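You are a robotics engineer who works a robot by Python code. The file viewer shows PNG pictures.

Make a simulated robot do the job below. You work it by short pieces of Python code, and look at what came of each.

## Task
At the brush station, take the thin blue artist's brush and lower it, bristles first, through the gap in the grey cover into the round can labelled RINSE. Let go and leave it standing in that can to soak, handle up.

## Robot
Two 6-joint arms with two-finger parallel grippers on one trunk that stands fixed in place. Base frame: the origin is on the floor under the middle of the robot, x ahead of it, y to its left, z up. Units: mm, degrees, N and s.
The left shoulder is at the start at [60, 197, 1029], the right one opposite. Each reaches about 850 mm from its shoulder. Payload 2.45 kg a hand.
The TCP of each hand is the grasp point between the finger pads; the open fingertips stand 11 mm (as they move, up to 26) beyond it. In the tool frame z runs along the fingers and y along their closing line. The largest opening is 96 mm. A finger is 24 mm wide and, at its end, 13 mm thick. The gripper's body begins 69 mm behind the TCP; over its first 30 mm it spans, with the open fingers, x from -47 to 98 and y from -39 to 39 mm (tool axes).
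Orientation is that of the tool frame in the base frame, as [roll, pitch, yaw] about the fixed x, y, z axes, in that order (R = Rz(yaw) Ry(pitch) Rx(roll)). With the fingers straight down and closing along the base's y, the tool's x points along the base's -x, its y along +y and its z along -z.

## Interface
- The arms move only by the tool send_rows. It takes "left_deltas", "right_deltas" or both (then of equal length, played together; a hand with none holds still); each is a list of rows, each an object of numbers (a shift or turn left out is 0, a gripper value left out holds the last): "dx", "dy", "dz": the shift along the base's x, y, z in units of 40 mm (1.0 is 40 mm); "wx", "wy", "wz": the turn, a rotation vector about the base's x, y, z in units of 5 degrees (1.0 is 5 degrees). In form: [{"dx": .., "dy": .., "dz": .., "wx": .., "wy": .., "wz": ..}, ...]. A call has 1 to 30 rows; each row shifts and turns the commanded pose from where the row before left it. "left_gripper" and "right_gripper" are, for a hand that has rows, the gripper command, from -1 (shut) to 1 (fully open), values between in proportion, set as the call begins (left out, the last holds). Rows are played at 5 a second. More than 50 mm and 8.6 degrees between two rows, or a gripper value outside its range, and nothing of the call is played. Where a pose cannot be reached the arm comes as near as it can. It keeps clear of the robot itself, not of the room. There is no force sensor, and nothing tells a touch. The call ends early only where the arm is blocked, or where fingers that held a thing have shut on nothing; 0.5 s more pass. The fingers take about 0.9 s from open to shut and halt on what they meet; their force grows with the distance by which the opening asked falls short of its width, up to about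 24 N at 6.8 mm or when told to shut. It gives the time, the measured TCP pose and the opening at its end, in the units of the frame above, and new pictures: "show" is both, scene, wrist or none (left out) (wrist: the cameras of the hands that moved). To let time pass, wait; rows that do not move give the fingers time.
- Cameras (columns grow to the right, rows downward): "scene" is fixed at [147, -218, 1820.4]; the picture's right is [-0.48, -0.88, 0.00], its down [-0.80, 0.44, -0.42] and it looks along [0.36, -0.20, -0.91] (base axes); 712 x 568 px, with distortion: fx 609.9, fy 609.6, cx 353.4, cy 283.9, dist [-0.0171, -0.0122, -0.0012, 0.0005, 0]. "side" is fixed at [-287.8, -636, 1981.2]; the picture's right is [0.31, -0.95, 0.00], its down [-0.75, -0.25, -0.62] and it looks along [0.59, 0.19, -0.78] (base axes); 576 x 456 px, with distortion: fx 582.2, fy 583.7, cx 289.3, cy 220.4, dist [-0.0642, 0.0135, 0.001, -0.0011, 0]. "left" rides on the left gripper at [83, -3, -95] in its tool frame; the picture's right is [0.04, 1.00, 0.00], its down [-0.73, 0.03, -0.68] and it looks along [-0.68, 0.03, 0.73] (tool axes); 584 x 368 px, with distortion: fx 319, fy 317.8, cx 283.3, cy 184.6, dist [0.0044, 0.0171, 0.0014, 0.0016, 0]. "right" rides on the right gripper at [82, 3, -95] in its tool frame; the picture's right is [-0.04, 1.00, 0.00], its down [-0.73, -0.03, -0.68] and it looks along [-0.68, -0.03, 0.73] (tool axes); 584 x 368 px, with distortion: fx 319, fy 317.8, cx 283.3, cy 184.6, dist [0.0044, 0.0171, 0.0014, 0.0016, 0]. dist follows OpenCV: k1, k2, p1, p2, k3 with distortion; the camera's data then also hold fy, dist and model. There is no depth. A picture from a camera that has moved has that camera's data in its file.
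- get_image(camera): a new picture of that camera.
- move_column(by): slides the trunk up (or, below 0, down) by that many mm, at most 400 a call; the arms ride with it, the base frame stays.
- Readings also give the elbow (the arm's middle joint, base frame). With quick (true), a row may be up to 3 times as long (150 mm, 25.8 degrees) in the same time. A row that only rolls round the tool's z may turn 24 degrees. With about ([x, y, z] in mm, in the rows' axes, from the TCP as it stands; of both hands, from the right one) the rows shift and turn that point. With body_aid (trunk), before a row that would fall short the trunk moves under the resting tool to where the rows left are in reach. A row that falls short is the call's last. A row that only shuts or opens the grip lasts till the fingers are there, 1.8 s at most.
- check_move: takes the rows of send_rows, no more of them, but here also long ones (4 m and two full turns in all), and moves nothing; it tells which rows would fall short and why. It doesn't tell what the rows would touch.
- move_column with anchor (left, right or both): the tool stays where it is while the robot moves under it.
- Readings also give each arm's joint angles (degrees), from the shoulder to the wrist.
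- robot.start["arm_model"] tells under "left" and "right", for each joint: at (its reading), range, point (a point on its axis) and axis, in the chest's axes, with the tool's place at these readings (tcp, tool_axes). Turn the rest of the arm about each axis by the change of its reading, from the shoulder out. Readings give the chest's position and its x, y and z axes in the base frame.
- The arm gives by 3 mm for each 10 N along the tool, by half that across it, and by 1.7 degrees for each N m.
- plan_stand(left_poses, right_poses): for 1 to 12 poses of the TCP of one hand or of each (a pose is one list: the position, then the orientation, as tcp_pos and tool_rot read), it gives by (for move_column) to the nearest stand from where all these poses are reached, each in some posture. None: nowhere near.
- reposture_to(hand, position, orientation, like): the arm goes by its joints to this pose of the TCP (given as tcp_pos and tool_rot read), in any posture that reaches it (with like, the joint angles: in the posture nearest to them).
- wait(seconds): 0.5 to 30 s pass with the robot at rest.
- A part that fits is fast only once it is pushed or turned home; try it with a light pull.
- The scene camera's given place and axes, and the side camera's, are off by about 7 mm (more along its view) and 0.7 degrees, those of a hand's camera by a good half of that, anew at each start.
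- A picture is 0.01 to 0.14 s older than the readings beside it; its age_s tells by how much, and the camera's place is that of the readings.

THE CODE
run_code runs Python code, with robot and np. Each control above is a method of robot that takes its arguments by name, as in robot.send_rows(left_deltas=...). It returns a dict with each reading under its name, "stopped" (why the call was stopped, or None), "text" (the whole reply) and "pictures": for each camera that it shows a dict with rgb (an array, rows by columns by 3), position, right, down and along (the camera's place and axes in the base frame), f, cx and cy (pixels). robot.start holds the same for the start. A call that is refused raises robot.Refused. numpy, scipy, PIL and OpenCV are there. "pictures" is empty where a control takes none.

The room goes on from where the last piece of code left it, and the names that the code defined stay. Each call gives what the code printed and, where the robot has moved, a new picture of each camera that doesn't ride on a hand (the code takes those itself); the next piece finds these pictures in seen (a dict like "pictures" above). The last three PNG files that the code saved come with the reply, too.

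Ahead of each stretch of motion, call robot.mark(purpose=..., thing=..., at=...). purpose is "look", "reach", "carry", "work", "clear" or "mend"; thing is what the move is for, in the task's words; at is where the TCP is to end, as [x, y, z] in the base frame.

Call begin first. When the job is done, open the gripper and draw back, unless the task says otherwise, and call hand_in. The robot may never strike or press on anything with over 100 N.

Request:
begin()

```text
The code runs in /workdir/runs/start0.
t: 0.0
left_tcp_pos: [436.2, -47.9, 1204.2]
left_tool_rot: [180.0, 0.0, -180.0]
left_grip_width: 96.0
left_joint angles: [-44.3, 40.0, 0.0, 45.9, -14.9, 107.8, 41.5]
left_elbow: [234.9, 117.4, 1305.9]
right_tcp_pos: [324.4, -354.2, 1194.1]
right_tool_rot: [180.0, 0.0, -179.9]
right_grip_width: 96.2
right_joint angles: [3.2, -8.2, 0.0, 88.7, -20.2, 97.8, -6.2]
right_elbow: [48.4, -310.7, 1346.5]
trunk travel left (down, up): [-504.0, 86.0]
chest position: [0.2, -0.3, 1028.4]
chest axes: [[1.0, 0.0, -0.0004], [0.0, 1.0, 0.0], [0.0004, 0.0, 1.0]]
at 0 s; pictures: scene, side
```

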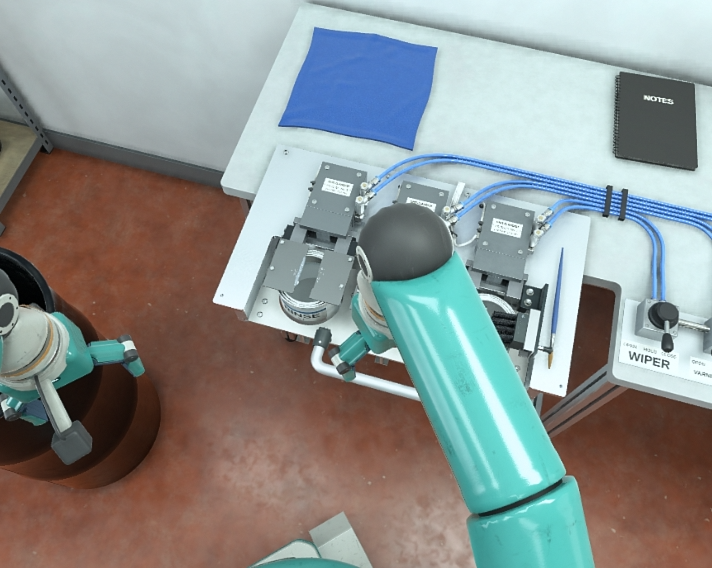

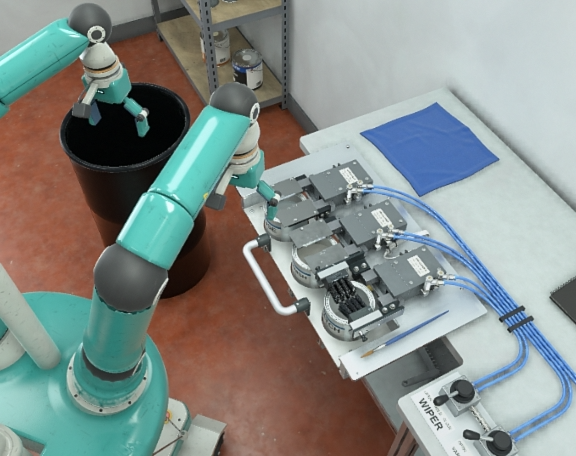

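```python
from PIL import Image
import cv2
print(robot.start.keys())
print(robot.start['text'])
print(robot.start['arm_model'])
P={}
for c in ['scene','side','left','right']:
    r=robot.get_image(camera=c)
    P[c]=r['pictures'][c]
    print(c,{k:v for k,v in P[c].items() if k!='rgb'})
def crop(p,box,s,name):
    im=Image.fromarray(p['rgb'] if isinstance(p,dict) else p).crop(box)
    im=im.resize((int(im.width*s),int(im.height*s)),Image.BICUBIC); im.save(name)
crop(P['scene'],(200,130,620,420),3,'a.png')
crop(P['side'],(220,130,500,400),4,'b.png')
crop(P['right'],(0,0,584,368),2,'c.png')
```

```text
dict_keys(['stopped', 'text', 't', 'left_tcp_pos', 'left_tool_rot', 'left_grip_width', 'left_joint angles', 'left_elbow', 'right_tcp_pos', 'right_tool_rot', 'right_grip_width', 'right_joint angles', 'right_elbow', 'trunk travel left (down, up)', 'chest position', 'chest axes', 'pictures', 'arm_model'])
t: 0.0
left_tcp_pos: [436.2, -47.9, 1204.2]
left_tool_rot: [180.0, 0.0, -180.0]
left_grip_width: 96.0
left_joint angles: [-44.3, 40.0, 0.0, 45.9, -14.9, 107.8, 41.5]
left_elbow: [234.9, 117.4, 1305.9]
right_tcp_pos: [324.4, -354.2, 1194.1]
right_tool_rot: [180.0, 0.0, -179.9]
right_grip_width: 96.2
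right_joint angles: [3.2, -8.2, 0.0, 88.7, -20.2, 97.8, -6.2]
right_elbow: [48.4, -310.7, 1346.5]
trunk travel left (down, up): [-504.0, 86.0]
chest position: [0.2, -0.3, 1028.4]
chest axes: [[1.0, 0.0, -0.0004], [0.0, 1.0, 0.0], [0.0004, 0.0, 1.0]]
{'left': {'at': [-44.3, 40.03, 0.0, 45.87, -14.95, 107.77, 41.48], 'range': [[-129.0, 129.0], [-84.0, 118.0], [0.0, 0.0], [2.0, 147.0], [-164.0, 164.0], [-115.0, 115.0], [-172.0, 172.0]], 'point': [[59.6, 143.0, -147.0], [59.6, 197.2, 1.5], [105.8, 181.2, 89.2], [233.0, 118.2, 279.0], [296.3, 74.5, 339.7], [434.7, -47.6, 399.1], [434.8, -47.6, 329.1]], 'axis': [[-0.0004, 0.3429, 0.9394], [0.6986, 0.6723, -0.2451], [0.0, 0.0, 0.0], [0.6986, 0.6723, -0.2451], [-0.7137, 0.6299, -0.3065], [0.6616, 0.7499, 0.0004], [-0.0013, 0.0006, 1.0]], 'slides': [False, False, False, False, False, False, False], 'tcp': [435.0, -47.7, 177.5], 'tool_axes': [[-1.0, -0.001, -0.0013], [-0.001, 1.0, -0.0006], [0.0013, -0.0006, -1.0]]}, 'right': {'at': [3.15, -8.19, 0.0, 88.69, -20.21, 97.84, -6.22], 'range': [[-129.0, 129.0], [-84.0, 118.0], [0.0, 0.0], [2.0, 147.0], [-164.0, 164.0], [-115.0, 115.0], [-172.0, 172.0]], 'point': [[59.6, -142.9, -147.0], [59.6, -197.2, 1.5], [45.2, -230.5, 95.2], [46.9, -311.9, 317.8], [130.9, -333.4, 363.3], [321.8, -354.2, 389.8], [321.9, -354.2, 319.8]], 'axis': [[0.0004, 0.3429, -0.9394], [0.0549, 0.938, 0.3424], [0.0, 0.0, 0.0], [0.0549, 0.938, 0.3424], [0.9847, -0.1076, 0.1369], [0.1086, 0.9941, 0.0002], [0.0004, 0.0002, -1.0]], 'slides': [False, False, False, False, False, False, False], 'tcp': [321.9, -354.2, 168.2], 'tool_axes': [[-1.0, 0.0002, -0.0004], [0.0002, 1.0, 0.0002], [0.0004, 0.0002, -1.0]]}}
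scene {'position': array([ 147. , -218. , 1820.4]), 'right': array([-0.4818, -0.8763,  0.    ]), 'down': array([-0.7969,  0.4382, -0.4159]), 'along': array([ 0.3645, -0.2004, -0.9094]), 'f': 609.9, 'cx': 353.4, 'cy': 283.9, 'fy': 609.6, 'dist': array([-0.0171, -0.0122, -0.0012,  0.0005,  0.    ]), 'model': 'radial', 'age_s': 0.093}
side {'position': array([-287.8, -636. , 1981.2]), 'right': array([ 0.3127, -0.9498,  0.    ]), 'down': array([-0.7455, -0.2455, -0.6197]), 'along': array([ 0.5886,  0.1938, -0.7849]), 'f': 582.2, 'cx': 289.3, 'cy': 220.4, 'fy': 583.7, 'dist': array([-0.0642,  0.0135,  0.001 , -0.0011,  0.    ]), 'model': 'radial', 'age_s': 0.073}
left {'position': array([ 354.3,  -50.9, 1297.8]), 'right': array([-4.120e-02,  9.992e-01,  1.000e-04]), 'down': array([0.7327, 0.0302, 0.6799]), 'along': array([ 0.6793,  0.028 , -0.7333]), 'f': 319.0, 'cx': 283.3, 'cy': 184.6, 'fy': 317.8, 'dist': array([0.0044, 0.0171, 0.0014, 0.0016, 0.    ]), 'model': 'radial', 'age_s': 0.04}
right {'position': array([ 241.2, -352.7, 1287.8]), 'right': array([4.140e-02, 9.991e-01, 8.000e-04]), 'down': array([ 0.7347, -0.0311,  0.6777]), 'along': array([ 0.6771, -0.0275, -0.7354]), 'f': 319.0, 'cx': 283.3, 'cy': 184.6, 'fy': 317.8, 'dist': array([0.0044, 0.0171, 0.0014, 0.0016, 0.    ]), 'model': 'radial', 'age_s': 0.037}
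at 0 s; pictures: a.png, b.png, c.png
```

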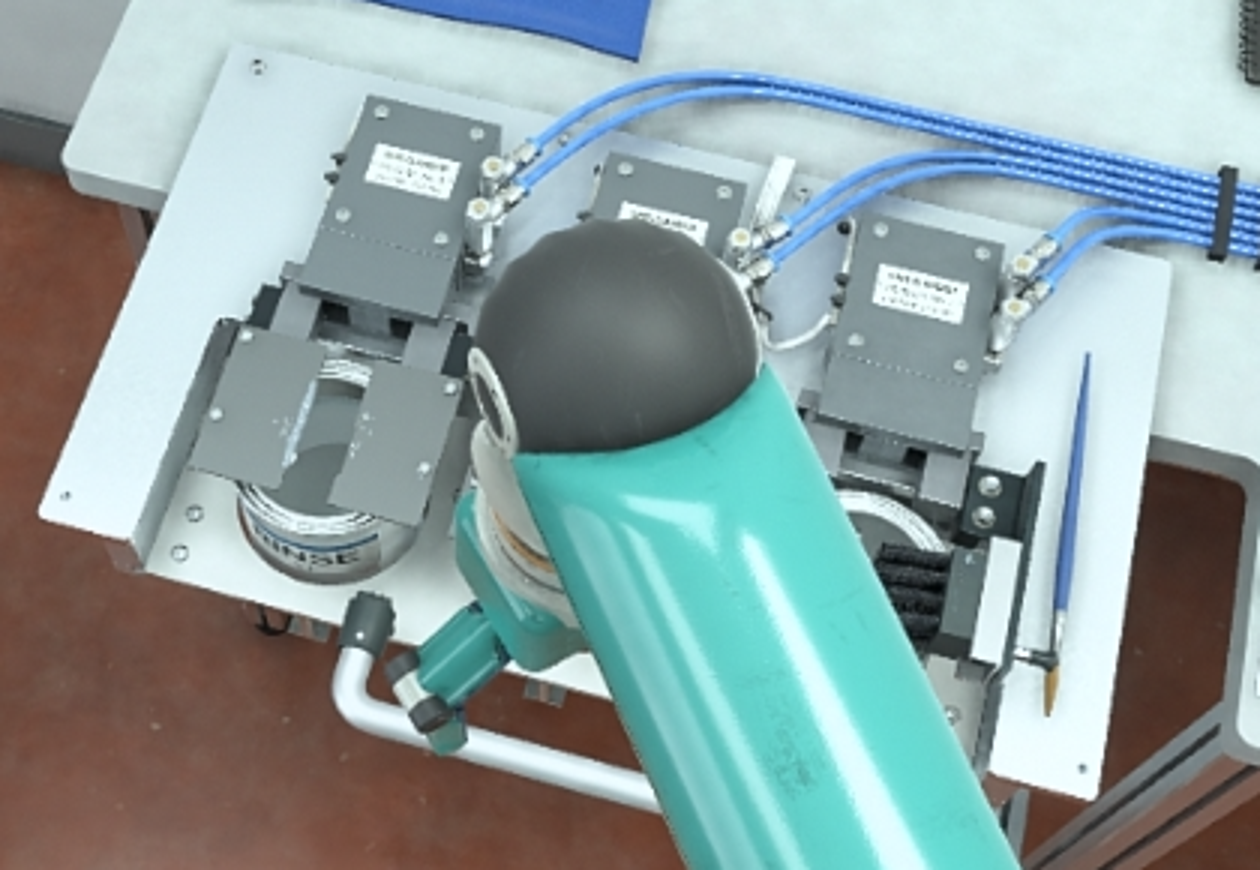

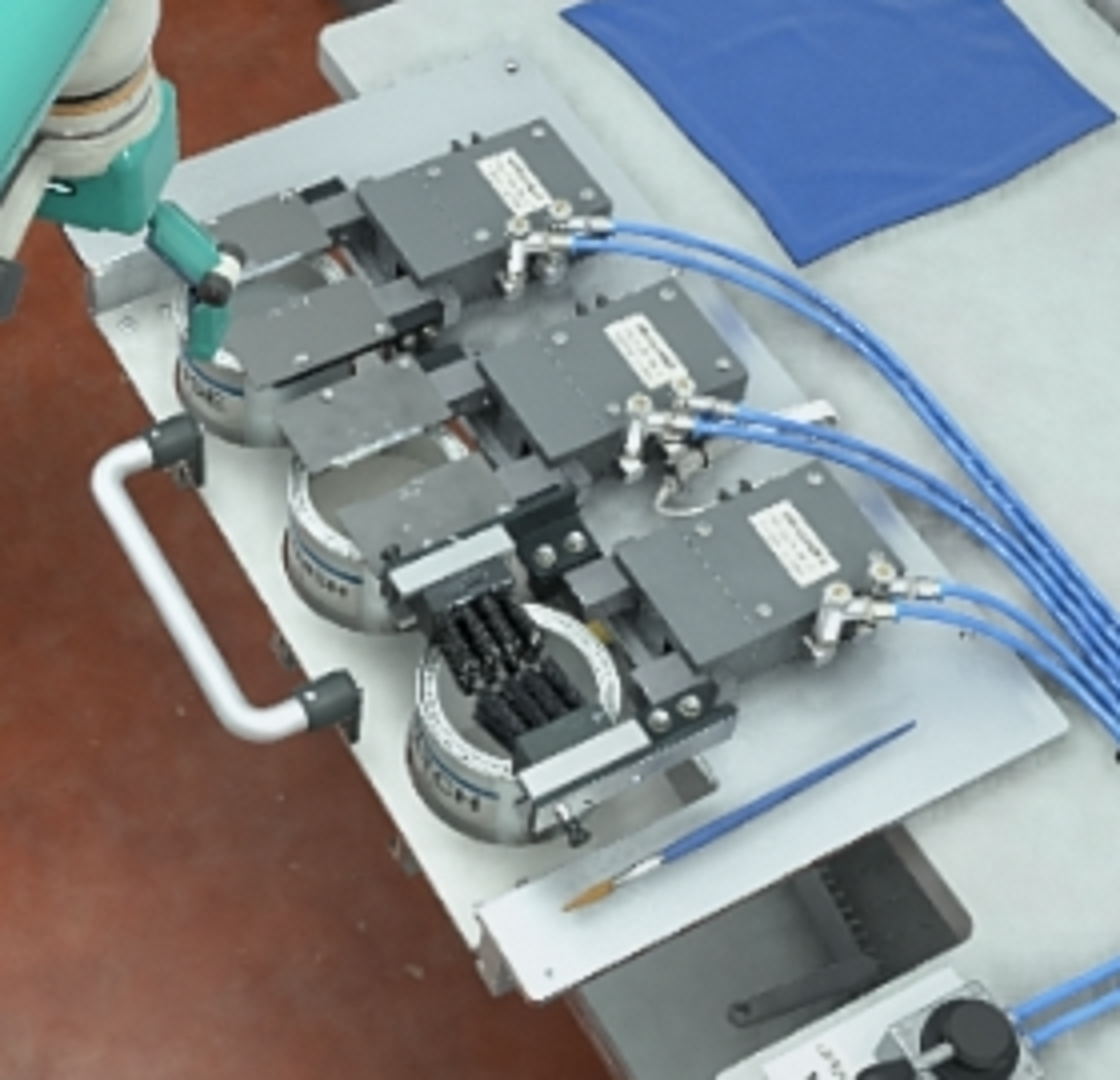

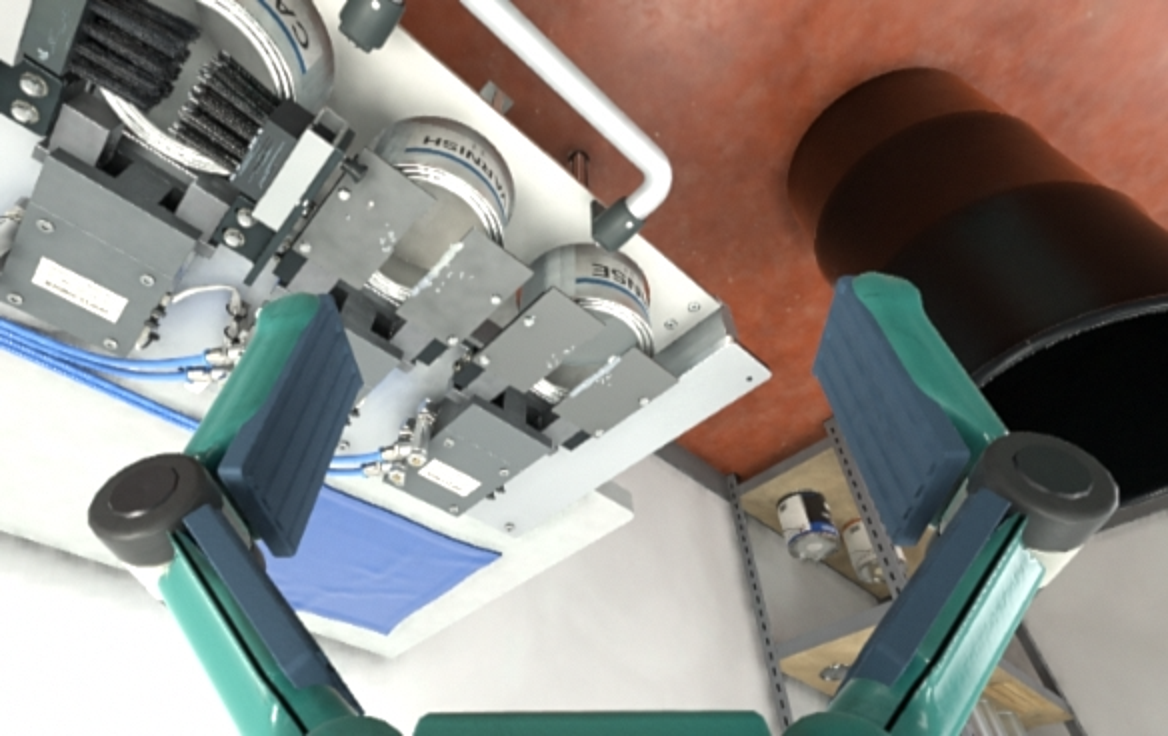

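```python
from scipy.spatial.transform import Rotation as Rot
from scipy.optimize import least_squares
np.set_printoptions(precision=1,suppress=True)
def K(p): return np.array([[p['f'],0,p['cx']],[0,p.get('fy',p['f']),p['cy']],[0,0,1.]])
def Rc(p): return np.array([p['right'],p['down'],p['along']],float)
def ray(p,uv):
    n=cv2.undistortPoints(np.array([[uv]],float),K(p),np.array(p['dist'],float))[0,0]
    d=Rc(p).T@np.array([n[0],n[1],1.]); return np.array(p['position'],float),d/np.linalg.norm(d)
def proj(p,X):
    X=np.atleast_2d(np.array(X,float)); c=(X-p['position'])@Rc(p).T
    return cv2.projectPoints(c,np.zeros(3),np.zeros(3),K(p),np.array(p['dist'],float))[0][:,0]
def tri(obs):
    A=np.zeros((3,3));b=np.zeros(3)
    for p,uv in obs:
        o,d=ray(p,uv);M=np.eye(3)-np.outer(d,d);A+=M;b+=M@o
    X=np.linalg.solve(A,b)
    return X,[round(float(np.linalg.norm(np.cross(X-ray(p,uv)[0],ray(p,uv)[1]))),1) for p,uv in obs]
def onz(p,uv,z):
    o,d=ray(p,uv); return o+d*(z-o[2])/d[2]
A=lambda x,y:(200+(x+.5)/3-.5,130+(y+.5)/3-.5)
B=lambda x,y:(220+(x+.5)/4-.5,130+(y+.5)/4-.5)
C=lambda x,y:((x+.5)/2-.5,(y+.5)/2-.5)
P0=dict(P)
pts={'handle_tip':dict(scene=A(1088,352),side=B(914,723)),
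'bristle_tip':dict(scene=A(1048,715),side=B(564,909)),
'ferrule/blue':dict(scene=A(1061,610),side=B(663,857)),
'hole_nr':dict(scene=A(1082,768),side=B(549,972)),
'hole_fl':dict(scene=A(258,66),side=B(511,66),right=C(510,526)),
'hole_nl':dict(scene=A(66,496),right=C(750,379)),
'corner_fr':dict(scene=A(1171,261),side=B(1070,728)),
'corner_nr':dict(scene=A(1097,799),side=B(531,1001)),
'cov_screw_rn':dict(scene=A(424,467),side=B(301,358),right=C(531,321)),
'cov_screw_rf':dict(scene=A(452,386),side=B(382,329),right=C(482,360)),
'cov_screw_ln':dict(scene=A(215,413),right=C(645,401)),
'cov_screw_lf':dict(scene=A(246,335),side=B(287,196),right=C(599,433)),
'gapLn':dict(scene=A(279,488),right=C(634,347)),
'gapRn':dict(scene=A(329,503),right=C(606,326)),
'gapLf':dict(scene=A(326,345),right=C(553,410)),
'gapRf':dict(scene=A(374,362),right=C(524,393)),
}
for k,v in pts.items(): print(k,*tri([(P0[c],uv) for c,uv in v.items()]))
crop(P['left'],(0,0,584,368),2,'a.png')
crop(P['scene'],(250,220,370,340),8,'b.png')
crop(P['right'],(220,105,360,235),8,'c.png')
```

```text
handle_tip [ 403.2 -767.1  896.3] [2.8, 2.8]
bristle_tip [ 239.  -615.5  902.8] [3.1, 3.1]
ferrule/blue [ 282.7 -656.5  902. ] [3.1, 3.1]
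hole_nr [ 207.7 -616.8  895.7] [3.5, 3.5]
hole_fl [ 801.3 -436.8  911.4] [1.5, 4.1, 3.4]
hole_nl [ 592.8 -221.8  922.1] [1.3, 1.3]
corner_fr [ 429.1 -848.7  892.5] [3.3, 3.3]
corner_nr [ 190.2 -612.6  897.2] [4.2, 4.2]
cov_screw_rn [ 503.8 -390.2  945.5] [2.4, 6.0, 5.4]
cov_screw_rf [ 539.4 -427.4  943.9] [1.4, 5.6, 4.9]
cov_screw_ln [ 581.3 -308.8  955.5] [0.1, 0.1]
cov_screw_lf [ 616.8 -344.1  948.8] [2.0, 6.1, 4.3]
gapLn [ 524.9 -318.8  958.9] [0.0, 0.0]
gapRn [ 504.7 -337.6  960.1] [0.3, 0.3]
gapLf [ 589.8 -378.2  954.1] [0.6, 0.6]
gapRf [ 567.2 -396.7  957.1] [0.7, 0.7]
at 0 s; pictures: a.png, b.png, c.png
```

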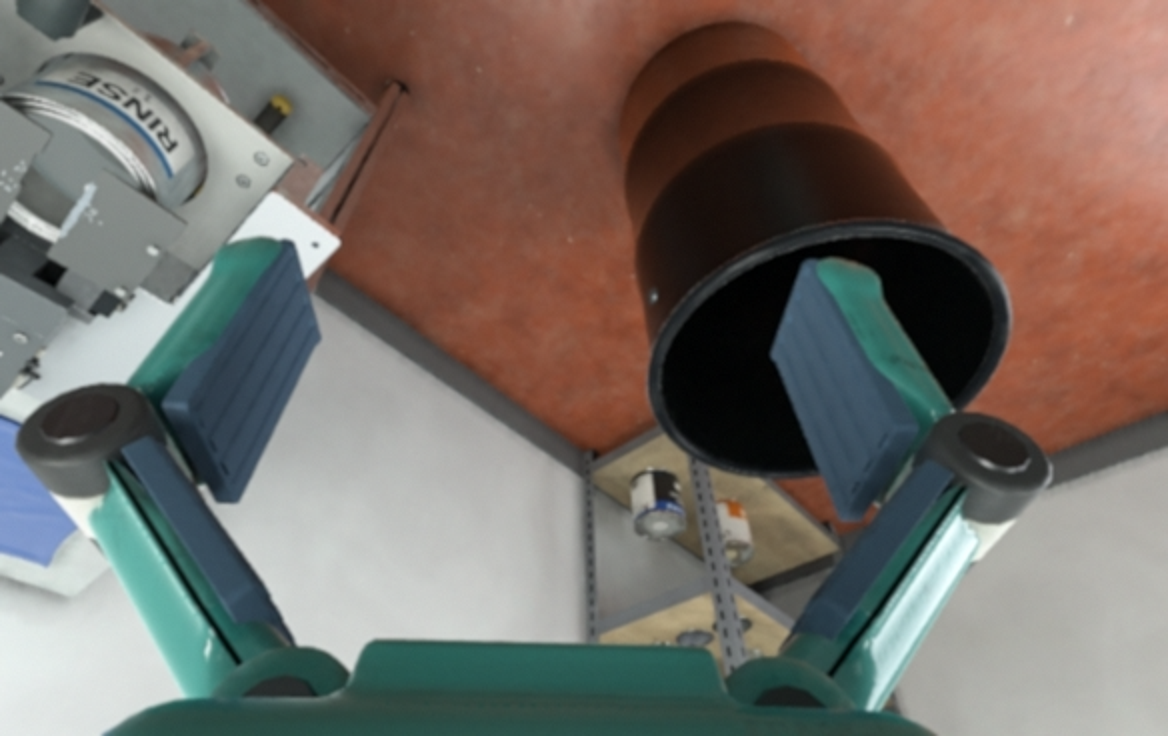

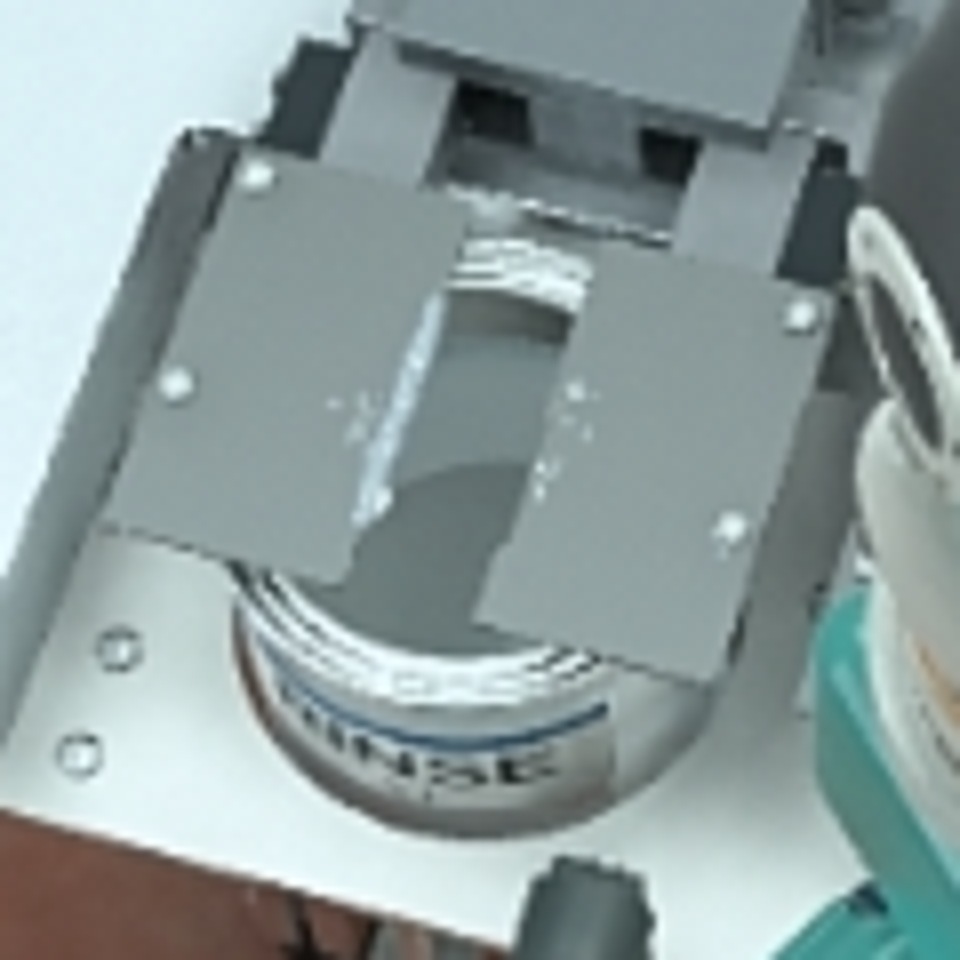

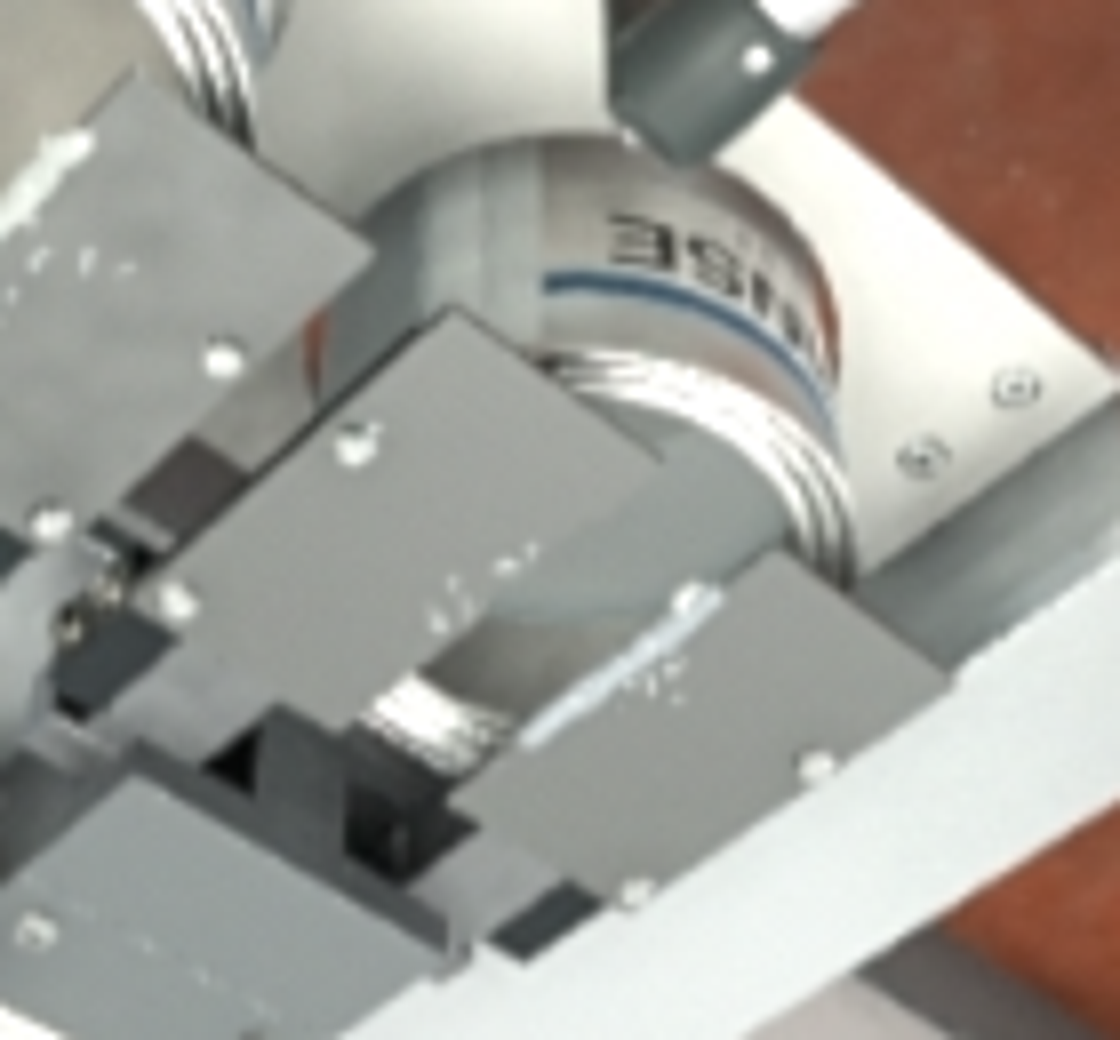

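```python
def avg(c,n=5):
    ps=[robot.get_image(camera=c)['pictures'][c] for _ in range(n)]
    p=dict(ps[-1]); p['rgb']=np.mean([q['rgb'] for q in ps],0).round().astype(np.uint8); return p
for c in P0: P0[c]=avg(c,4)
crop(P0['left'],(0,0,190,220),5,'a.png')
crop(P0['scene'],(460,200,620,410),5,'b.png')
crop(P0['side'],(300,250,490,395),6,'c.png')
```

```text
at 0 s; pictures: a.png, b.png, c.png
```

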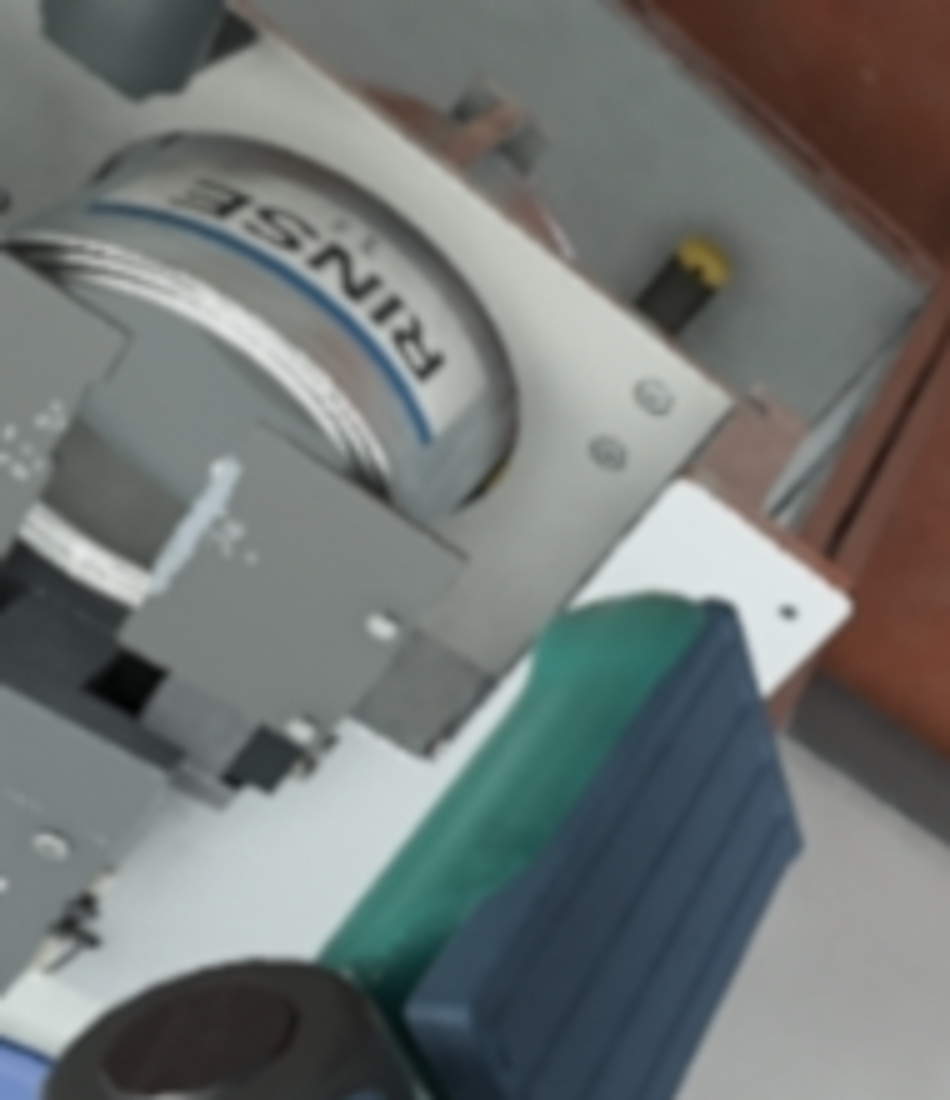

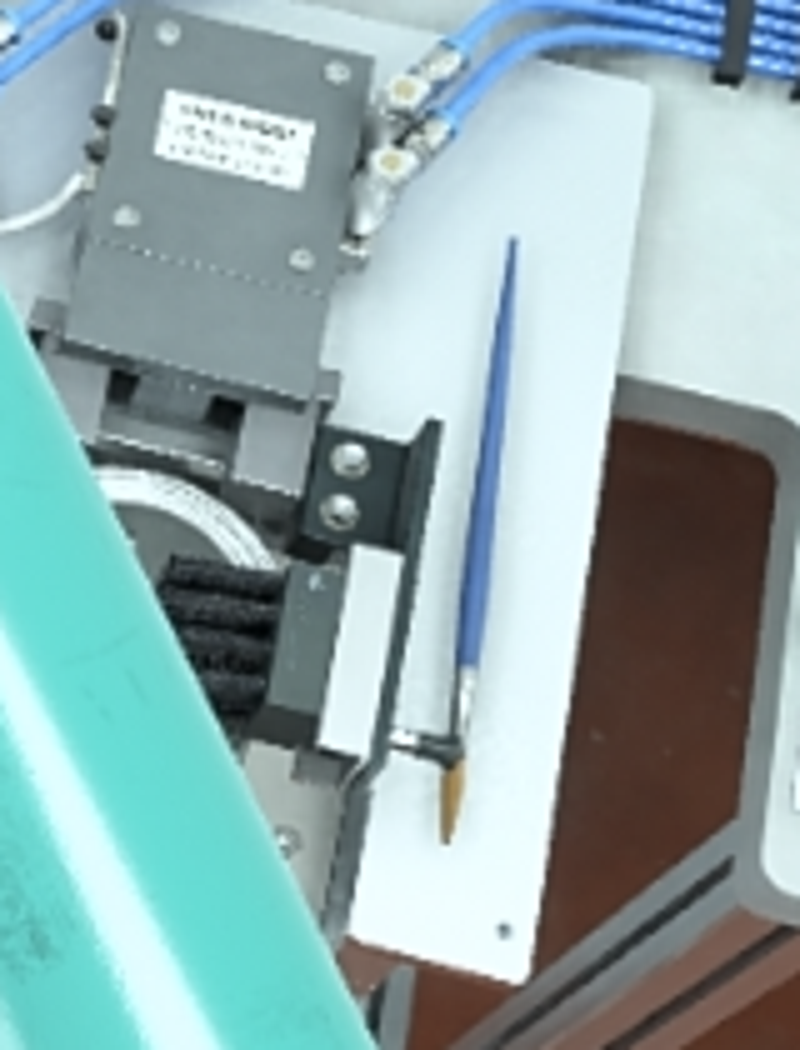

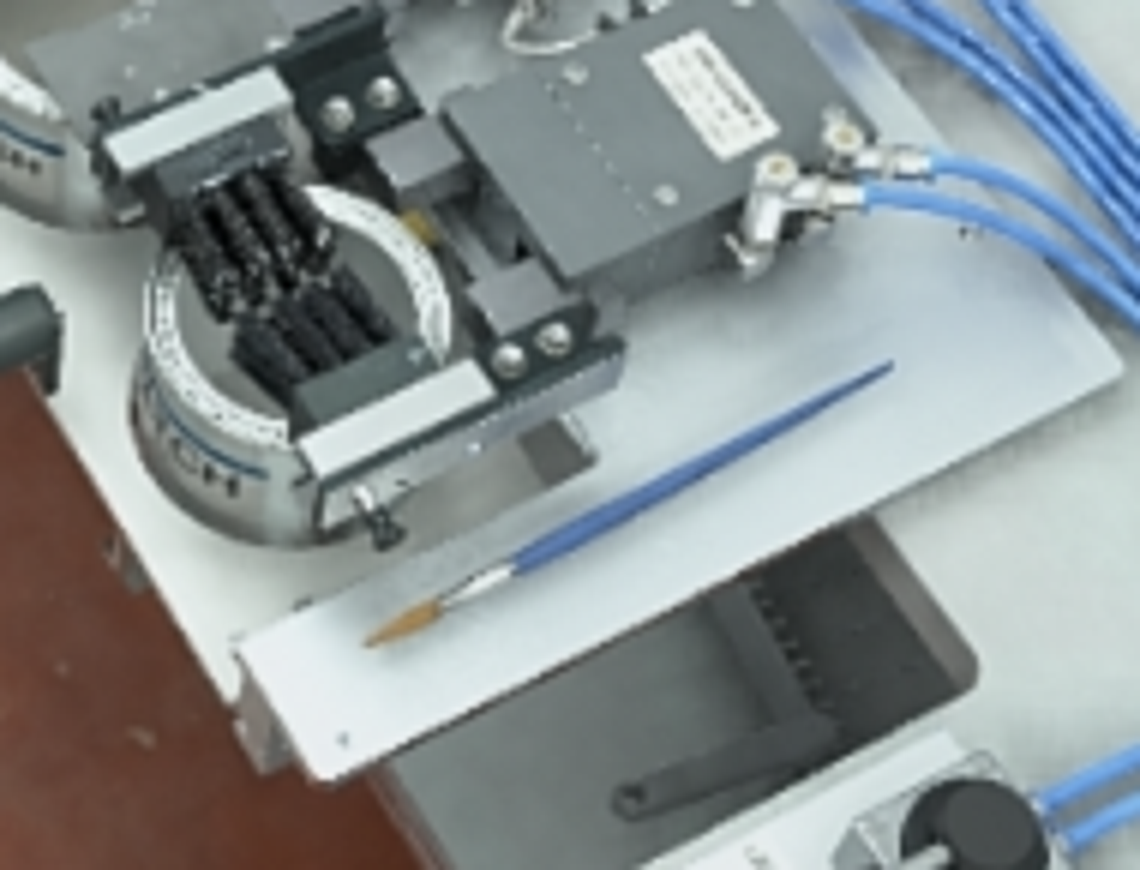

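```python
def cr(x0,y0,s): return lambda x,y:(x0+(x+.5)/s-.5,y0+(y+.5)/s-.5)
L5=cr(0,0,5); S5=cr(460,200,5); D6=cr(300,250,6); S8=cr(250,220,8); R8=cr(220,105,8)
pts={'handle_tip':dict(scene=S5(514,238),side=D6(892,365)),
'bristle_tip':dict(scene=S5(446,843),side=D6(364,646)),
'ferrule':dict(scene=S5(466,667),side=D6(513,566)),
'hole_nr':dict(scene=S5(504,930),side=D6(343,739)),
'hole_fl':dict(scene=A(258,66),side=B(511,66),right=C(510,526)),
'hole_nl':dict(scene=A(66,496),right=C(750,379),left=L5(788,611)),
'corner_fr':dict(scene=S5(652,86),side=D6(1127,373)),
'corner_nr':dict(scene=S5(528,983),side=D6(319,784)),
'cs_rn':dict(scene=S8(731,525),side=B(301,358),right=R8(355,446)),
'cs_rf':dict(scene=S8(801,315),side=B(382,329),right=R8(175,601)),
'cs_ln':dict(scene=S8(175,383),right=R8(817,765),left=L5(381,627)),
'cs_lf':dict(scene=S8(257,175),side=B(287,196),right=R8(636,893),left=L5(301,730)),
'gapLn':dict(scene=S8(343,586),right=R8(778,548),left=L5(262,422)),
'gapRn':dict(scene=S8(474,621),right=R8(664,461),left=L5(131,334)),
'gapLf':dict(scene=S8(470,203),right=R8(448,800),left=L5(118,636)),
'gapRf':dict(scene=S8(598,245),right=R8(338,732)),
'covRn':dict(scene=S8(716,686),right=R8(453,308)),
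'covLn':dict(scene=S8(102,525),right=R8(951,684),left=L5(468,559)),
'tray1':dict(scene=S8(119,650),right=R8(923,459),left=L5(608,453),side=B(162,311)),
'tray2':dict(scene=S8(79,755),right=R8(1016,387),left=L5(654,397),side=B(127,323)),
'w_bolt1':dict(scene=S5(349,461),side=D6(553,338),right=C(25,111)),
'w_bolt2':dict(scene=S5(340,511),side=D6(509,360),right=C(34,85)),
'w_bolt3':dict(side=D6(384,93),right=C(233,238)),
'w_bolt4':dict(side=D6(338,113),right=C(245,217)),
'g3_nr':dict(scene=S5(302,259),side=D6(666,194),right=C(44,227)),
'g3_nl':dict(scene=S5(126,216),side=D6(575,72),right=C(147,281)),
'g3_fr':dict(scene=S5(337,72),right=C(14,298)),
'g3_fl':dict(scene=S5(168,33),side=B(815,478),right=C(111,345)),
'g1_nl':dict(scene=A(342,214),side=B(434,171),right=C(504,472),left=L5(50,845)),
'g1_nr':dict(scene=A(441,238),side=B(482,235)),
'g1_fl':dict(scene=A(381,111),side=B(538,131),right=C(453,507)),
'g1_fr':dict(scene=A(477,133),side=B(588,193)),
'cloth1':dict(scene=A(639,61),side=B(800,266)),
'cloth2':dict(scene=(278.5,126),side=B(560,14),right=C(502,555)),
'brk_top':dict(scene=S5(438,421),side=D6(622,340)),
'fit1':dict(scene=S5(392,162),side=D6(776,168)),
'fit2':dict(scene=S5(403,92),side=D6(844,134)),
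'knob':dict(scene=S5(455,750),side=D6(386,537)),
'wht_fr':dict(scene=S5(403,552),side=D6(497,396)),
}
def adj(p,x):
    q=dict(p); R=Rot.from_rotvec(np.radians(x[3:6])).as_matrix()
    Rn=R@Rc(p)   # rotation in camera frame
    q['right'],q['down'],q['along']=Rn; q['position']=np.array(p['position'])+Rc(p).T@x[:3]; return q
def bundle(views,mount,pts,planes,sig=0.5):
    ms=sorted(set(mount.values())); names=list(pts)
    X0=np.array([tri([(views[c],uv) for c,uv in pts[k].items()])[0] for k in names])
    def un(x): return {m:x[6*i:6*i+6] for i,m in enumerate(ms)},dict(zip(names,x[6*len(ms):].reshape(-1,3)))
    def res(x):
        cs,X=un(x); r=[]
        for m in ms:
            s=1 if m in('scene','side') else .55
            r+=list(cs[m]/(s*np.array([4,4,7,.45,.45,.45])))
        for v in views:
            ks=[k for k in names if v in pts[k]]
            if ks: r+=list(((proj(adj(views[v],cs[mount[v]]),[X[k] for k in ks])-np.array([pts[k][v] for k in ks]))/sig).ravel())
        for pl in planes:
            z=np.array([X[k][2] for k in pl]); r+=list((z-z.mean())/.4)
        return np.array(r)
    s=least_squares(res,np.r_[np.zeros(6*len(ms)),X0.ravel()],loss='soft_l1',x_scale='jac')
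    return (*un(s.x),s)
planes=[['hole_nr','hole_nl','corner_fr','corner_nr'],['cs_rn','cs_rf','cs_ln','cs_lf'],['gapLn','gapRn','gapLf','gapRf','covRn','covLn'],['tray1','tray2'],['w_bolt1','w_bolt2','w_bolt3','w_bolt4'],[k for k in pts if k[:2] in('g1','g3')]]
views=dict(P0); mount={c:c for c in P0}
cs,X,s=bundle(views,mount,pts,planes)
np.set_printoptions(precision=2,suppress=True)
print(cs,s.cost)
for k in X: print(k,X[k],{v:np.round(np.linalg.norm(proj(adj(views[v],cs[mount[v]]),X[k])[0]-uv),1) for v,uv in pts[k].items()})
```

```text
{'left': array([ 0.23,  1.17,  0.14, -0.  , -0.22,  0.33]), 'right': array([-0.51, -2.71, -1.9 , -0.03,  0.29,  0.01]), 'scene': array([-2.  , -1.39, -5.05, -0.12, -0.  , -0.28]), 'side': array([ 1.16,  0.  , 10.41, -0.29, -0.23, -0.08])} 21.409464450980924
handle_tip [ 405.07 -766.48  903.59] {'scene': np.float64(0.0), 'side': np.float64(0.0)}
bristle_tip [ 242.22 -614.78  908.54] {'scene': np.float64(0.1), 'side': np.float64(0.1)}
ferrule [ 286.3  -655.64  907.83] {'scene': np.float64(0.0), 'side': np.float64(0.0)}
hole_nr [ 211.3  -616.18  902.57] {'scene': np.float64(0.0), 'side': np.float64(0.0)}
hole_fl [ 816.26 -441.33  901.89] {'scene': np.float64(0.3), 'side': np.float64(0.1), 'right': np.float64(0.3)}
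hole_nl [ 607.76 -219.74  902.62] {'scene': np.float64(0.3), 'right': np.float64(0.4), 'left': np.float64(0.1)}
corner_fr [ 429.73 -846.65  902.52] {'scene': np.float64(0.3), 'side': np.float64(0.7)}
corner_nr [ 194.1  -612.52  902.56] {'scene': np.float64(0.1), 'side': np.float64(0.1)}
cs_rn [ 511.84 -393.43  938.62] {'scene': np.float64(0.4), 'side': np.float64(0.3), 'right': np.float64(0.2)}
cs_rf [ 546.59 -429.46  938.55] {'scene': np.float64(0.4), 'side': np.float64(0.5), 'right': np.float64(0.2)}
cs_ln [ 594.62 -310.78  938.7 ] {'scene': np.float64(0.3), 'right': np.float64(0.4), 'left': np.float64(0.4)}
cs_lf [ 629.79 -346.22  938.61] {'scene': np.float64(0.2), 'side': np.float64(0.6), 'right': np.float64(0.2), 'left': np.float64(0.0)}
gapLn [ 540.45 -319.42  935.18] {'scene': np.float64(0.8), 'right': np.float64(0.3), 'left': np.float64(0.1)}
gapRn [ 520.42 -339.47  935.03] {'scene': np.float64(0.3), 'right': np.float64(0.3), 'left': np.float64(0.3)}
gapLf [ 603.93 -383.04  935.27] {'scene': np.float64(0.5), 'right': np.float64(0.2), 'left': np.float64(0.4)}
gapRf [ 583.82 -402.08  935.18] {'scene': np.float64(0.8), 'right': np.float64(0.7)}
covRn [ 484.99 -374.96  935.2 ] {'scene': np.float64(0.3), 'right': np.float64(0.3)}
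covLn [ 575.77 -284.43  935.09] {'scene': np.float64(0.3), 'right': np.float64(0.7), 'left': np.float64(0.3)}
tray1 [ 584.85 -280.66  856.04] {'scene': np.float64(0.1), 'right': np.float64(0.2), 'left': np.float64(0.2), 'side': np.float64(0.6)}
tray2 [ 566.87 -262.51  856.01] {'scene': np.float64(0.1), 'right': np.float64(0.2), 'left': np.float64(0.1), 'side': np.float64(0.3)}
w_bolt1 [ 356.12 -649.76  940.07] {'scene': np.float64(0.2), 'side': np.float64(0.2), 'right': np.float64(0.0)}
w_bolt2 [ 343.34 -636.96  940.02] {'scene': np.float64(0.1), 'side': np.float64(0.2), 'right': np.float64(0.1)}
w_bolt3 [ 436.65 -571.29  940.03] {'side': np.float64(0.1), 'right': np.float64(0.0)}
w_bolt4 [ 422.67 -558.07  940.08] {'side': np.float64(0.2), 'right': np.float64(0.1)}
g3_nr [ 420.87 -675.9   946.52] {'scene': np.float64(0.3), 'side': np.float64(0.3), 'right': np.float64(0.3)}
g3_nl [ 461.79 -634.78  946.45] {'scene': np.float64(0.2), 'side': np.float64(0.1), 'right': np.float64(0.1)}
g3_fr [ 472.13 -727.31  946.4 ] {'scene': np.float64(0.3), 'right': np.float64(0.3)}
g3_fl [ 513.48 -686.36  946.44] {'scene': np.float64(0.4), 'side': np.float64(0.1), 'right': np.float64(0.3)}
g1_nl [ 668.78 -427.19  946.38] {'scene': np.float64(0.4), 'side': np.float64(0.1), 'right': np.float64(0.3), 'left': np.float64(0.1)}
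g1_nr [ 628.1  -468.1   946.42] {'scene': np.float64(0.1), 'side': np.float64(0.2)}
g1_fl [ 720.22 -479.34  946.38] {'scene': np.float64(0.3), 'side': np.float64(0.2), 'right': np.float64(1.2)}
g1_fr [ 680.09 -520.21  946.44] {'scene': np.float64(0.1), 'side': np.float64(0.1)}
cloth1 [ 709.11 -652.52  895.41] {'scene': np.float64(0.1), 'side': np.float64(0.1)}
cloth2 [ 881.62 -458.07  895.83] {'scene': np.float64(0.1), 'side': np.float64(0.3), 'right': np.float64(0.3)}
brk_top [ 348.4  -671.22  962.7 ] {'scene': np.float64(0.2), 'side': np.float64(0.3)}
fit1 [ 427.51 -708.9   970.33] {'scene': np.float64(0.2), 'side': np.float64(0.2)}
fit2 [ 447.8  -728.51  969.75] {'scene': np.float64(0.3), 'side': np.float64(0.4)}
knob [ 259.09 -613.84  955.16] {'scene': np.float64(0.3), 'side': np.float64(0.3)}
wht_fr [ 318.12 -636.66  958.98] {'scene': np.float64(0.2), 'side': np.float64(0.2)}
at 0 s; pictures: none, as the robot has not moved
```

```python
V={c:adj(views[c],cs[c]) for c in views}
vv=X['hole_nl']-X['hole_nr']; vv[2]=0; vv/=np.linalg.norm(vv); uu=np.array([vv[1],-vv[0],0]); zz=np.array([0,0,1.])
print(uu,vv)
st=lambda p:np.array([p@uu,p@vv,p[2]])
for k in ['handle_tip','bristle_tip','ferrule','brk_top','fit1','fit2','knob','wht_fr','g3_nr','w_bolt1','corner_nr','corner_fr','gapLn','gapRn','gapLf','gapRf','g1_nl','g1_nr']: print(k,st(X[k]))
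def fitcirc(obs,x0,fix=None):
    def res(x):
        r=[np.linalg.norm(onz(V[c],uv,x[2])[:2]-x[:2])-x[3] for c,uv in obs]
        if fix: r+=[(x[i]-v)*10 for i,v in fix.items()]
        return r
    s=least_squares(res,x0); return s.x,np.round(s.fun,1)
inner=[('scene',S8(*p)) for p in [(300,595),(360,633),(420,652),(480,655),(540,648),(460,290),(520,298),(570,315)]]+[('right',R8(*p)) for p in [(600,410),(680,423),(740,458),(780,510),(430,680),(470,705),(510,716)]]+[('left',L5(*p)) for p in [(80,290),(160,318),(240,365),(310,432),(40,512),(90,550),(140,575)]]
c_in=fitcirc(inner,[555,-355,925,45]);print('inner',c_in,st(c_in[0][:3]))
hole=[('scene',S8(*p)) for p in [(238,660),(280,745),(370,815),(480,840),(600,815),(690,745)]]+[('right',R8(*p)) for p in [(380,200),(470,148),(570,132),(760,195),(825,280)]]+[('left',L5(*p)) for p in [(110,155),(180,131),(300,160),(420,240),(500,340),(518,420)]]
c_h=fitcirc(hole,[555,-355,856,55]);print('hole',c_h,st(c_h[0][:3]))
cx,cy=c_in[0][:2]
print('bottom',fitcirc([('scene',S8(*p)) for p in [(400,492),(440,472),(480,462),(525,461)]],[cx,cy,820,52],{0:cx,1:cy,3:52}))
print('liquid',fitcirc([('scene',S8(*p)) for p in [(450,336),(500,335),(555,343)]]+[('right',R8(*p)) for p in [(500,615),(560,625),(620,625)]],[cx,cy,880,52],{0:cx,1:cy}))
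im=P0['scene']['rgb'][235:330,270:350].astype(float); im=np.clip((im-80)*2.5,0,255).astype(np.uint8); crop(im,(0,0,80,95),10,'a.png')
```

```text
[ 0.71 -0.71  0.  ] [0.71 0.71 0.  ]
handle_tip [ 828.41 -255.54  903.59]
bristle_tip [ 606.   -263.42  908.54]
ferrule [ 666.06 -261.15  907.83]
brk_top [ 720.99 -228.26  962.7 ]
fit1 [ 803.57 -198.96  970.33]
fit2 [ 831.78 -198.47  969.75]
knob [ 617.26 -250.83  955.16]
wht_fr [ 675.14 -225.23  958.98]
g3_nr [ 775.54 -180.32  946.52]
w_bolt1 [ 711.27 -207.62  940.07]
corner_nr [ 570.37 -295.86  902.56]
corner_fr [ 902.54 -294.79  902.52]
gapLn [608.01 156.3  935.18]
gapRn [608.03 127.97 935.03]
gapLf [697.89 156.21 935.27]
gapRf [697.13 128.52 935.18]
g1_nl [774.96 170.85 946.38]
g1_nr [775.13 113.15 946.42]
inner (array([ 553.49, -354.32,  928.19,   40.39]), array([ 1.8,  0.4,  0.1,  0.2,  1.8,  1.4,  0.7,  1. , -0.1,  0.3, -0.2,
       -1.1, -1.2, -1.2, -2.2, -0.6, -1.7, -1.2,  0.5, -0. ,  0.6,  0.6])) [641.92 140.85 928.19]
hole (array([ 556.89, -356.57,  856.71,   56.09]), array([-0.1,  0. ,  0.3,  0.6,  0.7,  0. , -0.1,  0.8,  0.8,  0.5,  0.3,
       -1. , -0.2, -1.3, -1.6,  0.2,  0.2])) [645.91 141.66 856.71]
bottom (array([ 553.49, -354.33,  822.49,   52.  ]), array([-1.4, -0.1,  0.6,  0.8, -0. , -0.1, -0. ]))
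liquid (array([ 553.49, -354.32,  878.8 ,   56.34]), array([ 0.3, -0. , -0.2, -0.6, -0.1,  0.6,  0. ,  0. ]))
at 0 s; pictures: a.png
```

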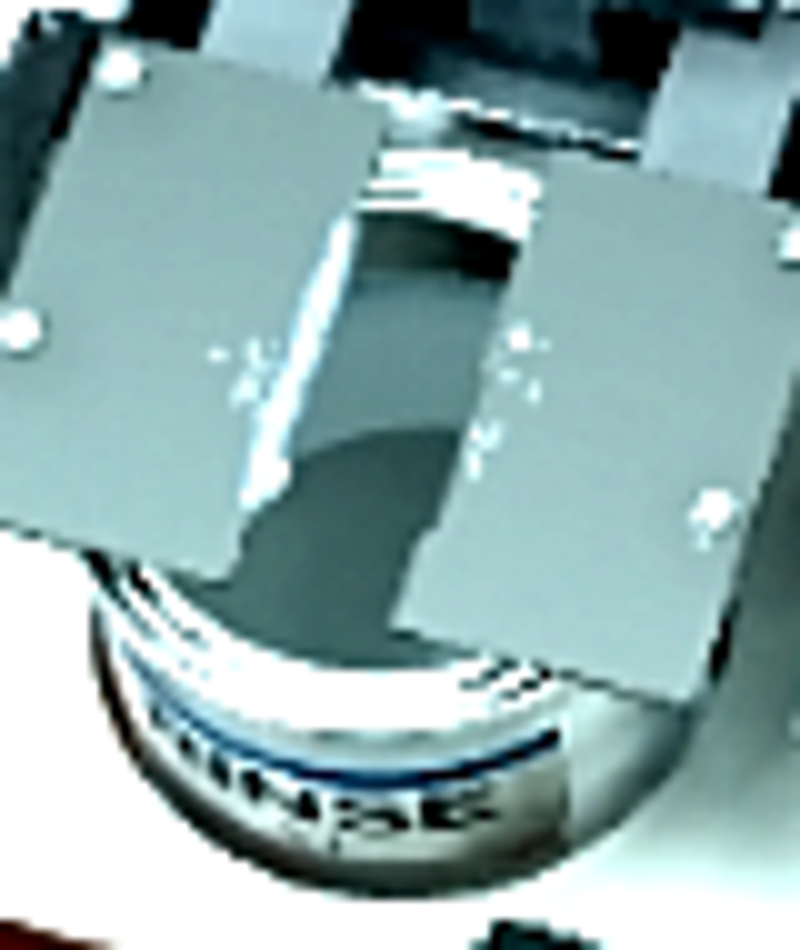

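```python
blue=[('scene',S8(*p)) for p in [(280,675),(350,725),(440,747),(520,740),(605,708)]]+[('right',R8(*p)) for p in [(548,284),(610,279),(700,303),(770,350)]]+[('left',L5(*p)) for p in [(92,207),(180,219),(280,270),(370,350),(428,440)]]
cb=fitcirc(blue,[555,-355,890,54]);print('blue',cb,st(cb[0][:3]))
cx,cy,_,Rcan=cb[0]
print('bottom in',fitcirc([('scene',S8(*p)) for p in [(400,492),(440,472),(480,462),(525,461)]],[cx,cy,820,52],{0:cx,1:cy,3:Rcan-1}))
print('bottom out',fitcirc([('left',L5(*p)) for p in [(380,88),(440,105),(530,195),(575,250)]],[cx,cy,820,52],{0:cx,1:cy,3:Rcan}))
crop(P0['left'],(50,0,160,80),9,'a.png')
# hose nearest to the brush: match along the curves
hs=[S5(*p) for p in [(445,122),(480,72),(520,48),(580,36),(650,40)]]
hd=np.array([D6(*p) for p in [(865,195),(930,205),(1000,228),(1070,268),(1135,318)]]+[(495,307),(503,318)])
t=np.linspace(0,len(hd)-1,300); hd=np.c_[np.interp(t,range(len(hd)),hd[:,0]),np.interp(t,range(len(hd)),hd[:,1])]
for a in hs:
    b=min((tri([(V['scene'],a),(V['side'],tuple(d))]) for d in hd),key=lambda r:r[1][0]); print('hose',st(b[0]),b[1])
M=robot.start['arm_model']['right']; chest=np.array(robot.start['chest position'])
def fk(q,ch=None,full=False):
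    R=np.eye(3);t=np.zeros(3);js=[]
    for i in range(7):
        p=np.array(M['point'][i]); js.append(R@p+t)
        a=np.array(M['axis'][i]); 
        if not a.any(): continue
        Ri=Rot.from_rotvec(a/np.linalg.norm(a)*np.radians(q[i]-M['at'][i])).as_matrix()
        t=t+R@(p-Ri@p); R=R@Ri
    c=chest if ch is None else ch
    out=(R@np.array(M['tcp'])+t+c, R@np.array(M['tool_axes']).T)
    return out+(np.array(js)+c,) if full else out
idx=[0,1,3,4,5,6]
def ik(p,R,q0,ch=None):
    def res(x):
        q=np.zeros(7);q[idx]=x;pp,RR=fk(q,ch)
        return np.r_[pp-p,200*Rot.from_matrix(RR@R.T).as_rotvec()]
    s=least_squares(res,np.array(q0)[idx],method='lm'); q=np.zeros(7);q[idx]=s.x; return q,np.linalg.norm(s.fun)
q0=np.array(robot.start['right_joint angles']);print(fk(q0))
```

```text
blue (array([ 556.71, -355.78,  903.36,   53.48]), array([ 0.3,  0.7,  0.4, -0.1, -0.1,  0.1,  1.2,  0.3, -1.2, -1. ,  0.2,
       -0.3, -0.7,  0.2])) [645.23 142.09 903.36]
bottom in (array([ 556.71, -355.79,  814.17,   52.48]), array([-1.3, -0. ,  0.6,  0.7, -0. , -0.1, -0. ]))
bottom out (array([ 556.71, -355.78,  796.73,   53.48]), array([-0.9,  1.8, -2. ,  1.1,  0. ,  0. ,  0. ]))
hose [ 833.86 -216.21  954.65] [0.0, 0.0]
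hose [ 871.   -229.01  933.01] [0.1, 0.1]
hose [ 898.33 -245.14  913.16] [0.0, 0.0]
hose [ 933.56 -272.91  878.76] [0.0, 0.0]
hose [ 918.17 -290.12  907.47] [0.0, 0.0]
(array([ 322.12, -354.69, 1196.52]), array([[-1.,  0.,  0.],
       [ 0.,  1.,  0.],
       [-0.,  0., -1.]]))
at 0 s; pictures: a.png
```

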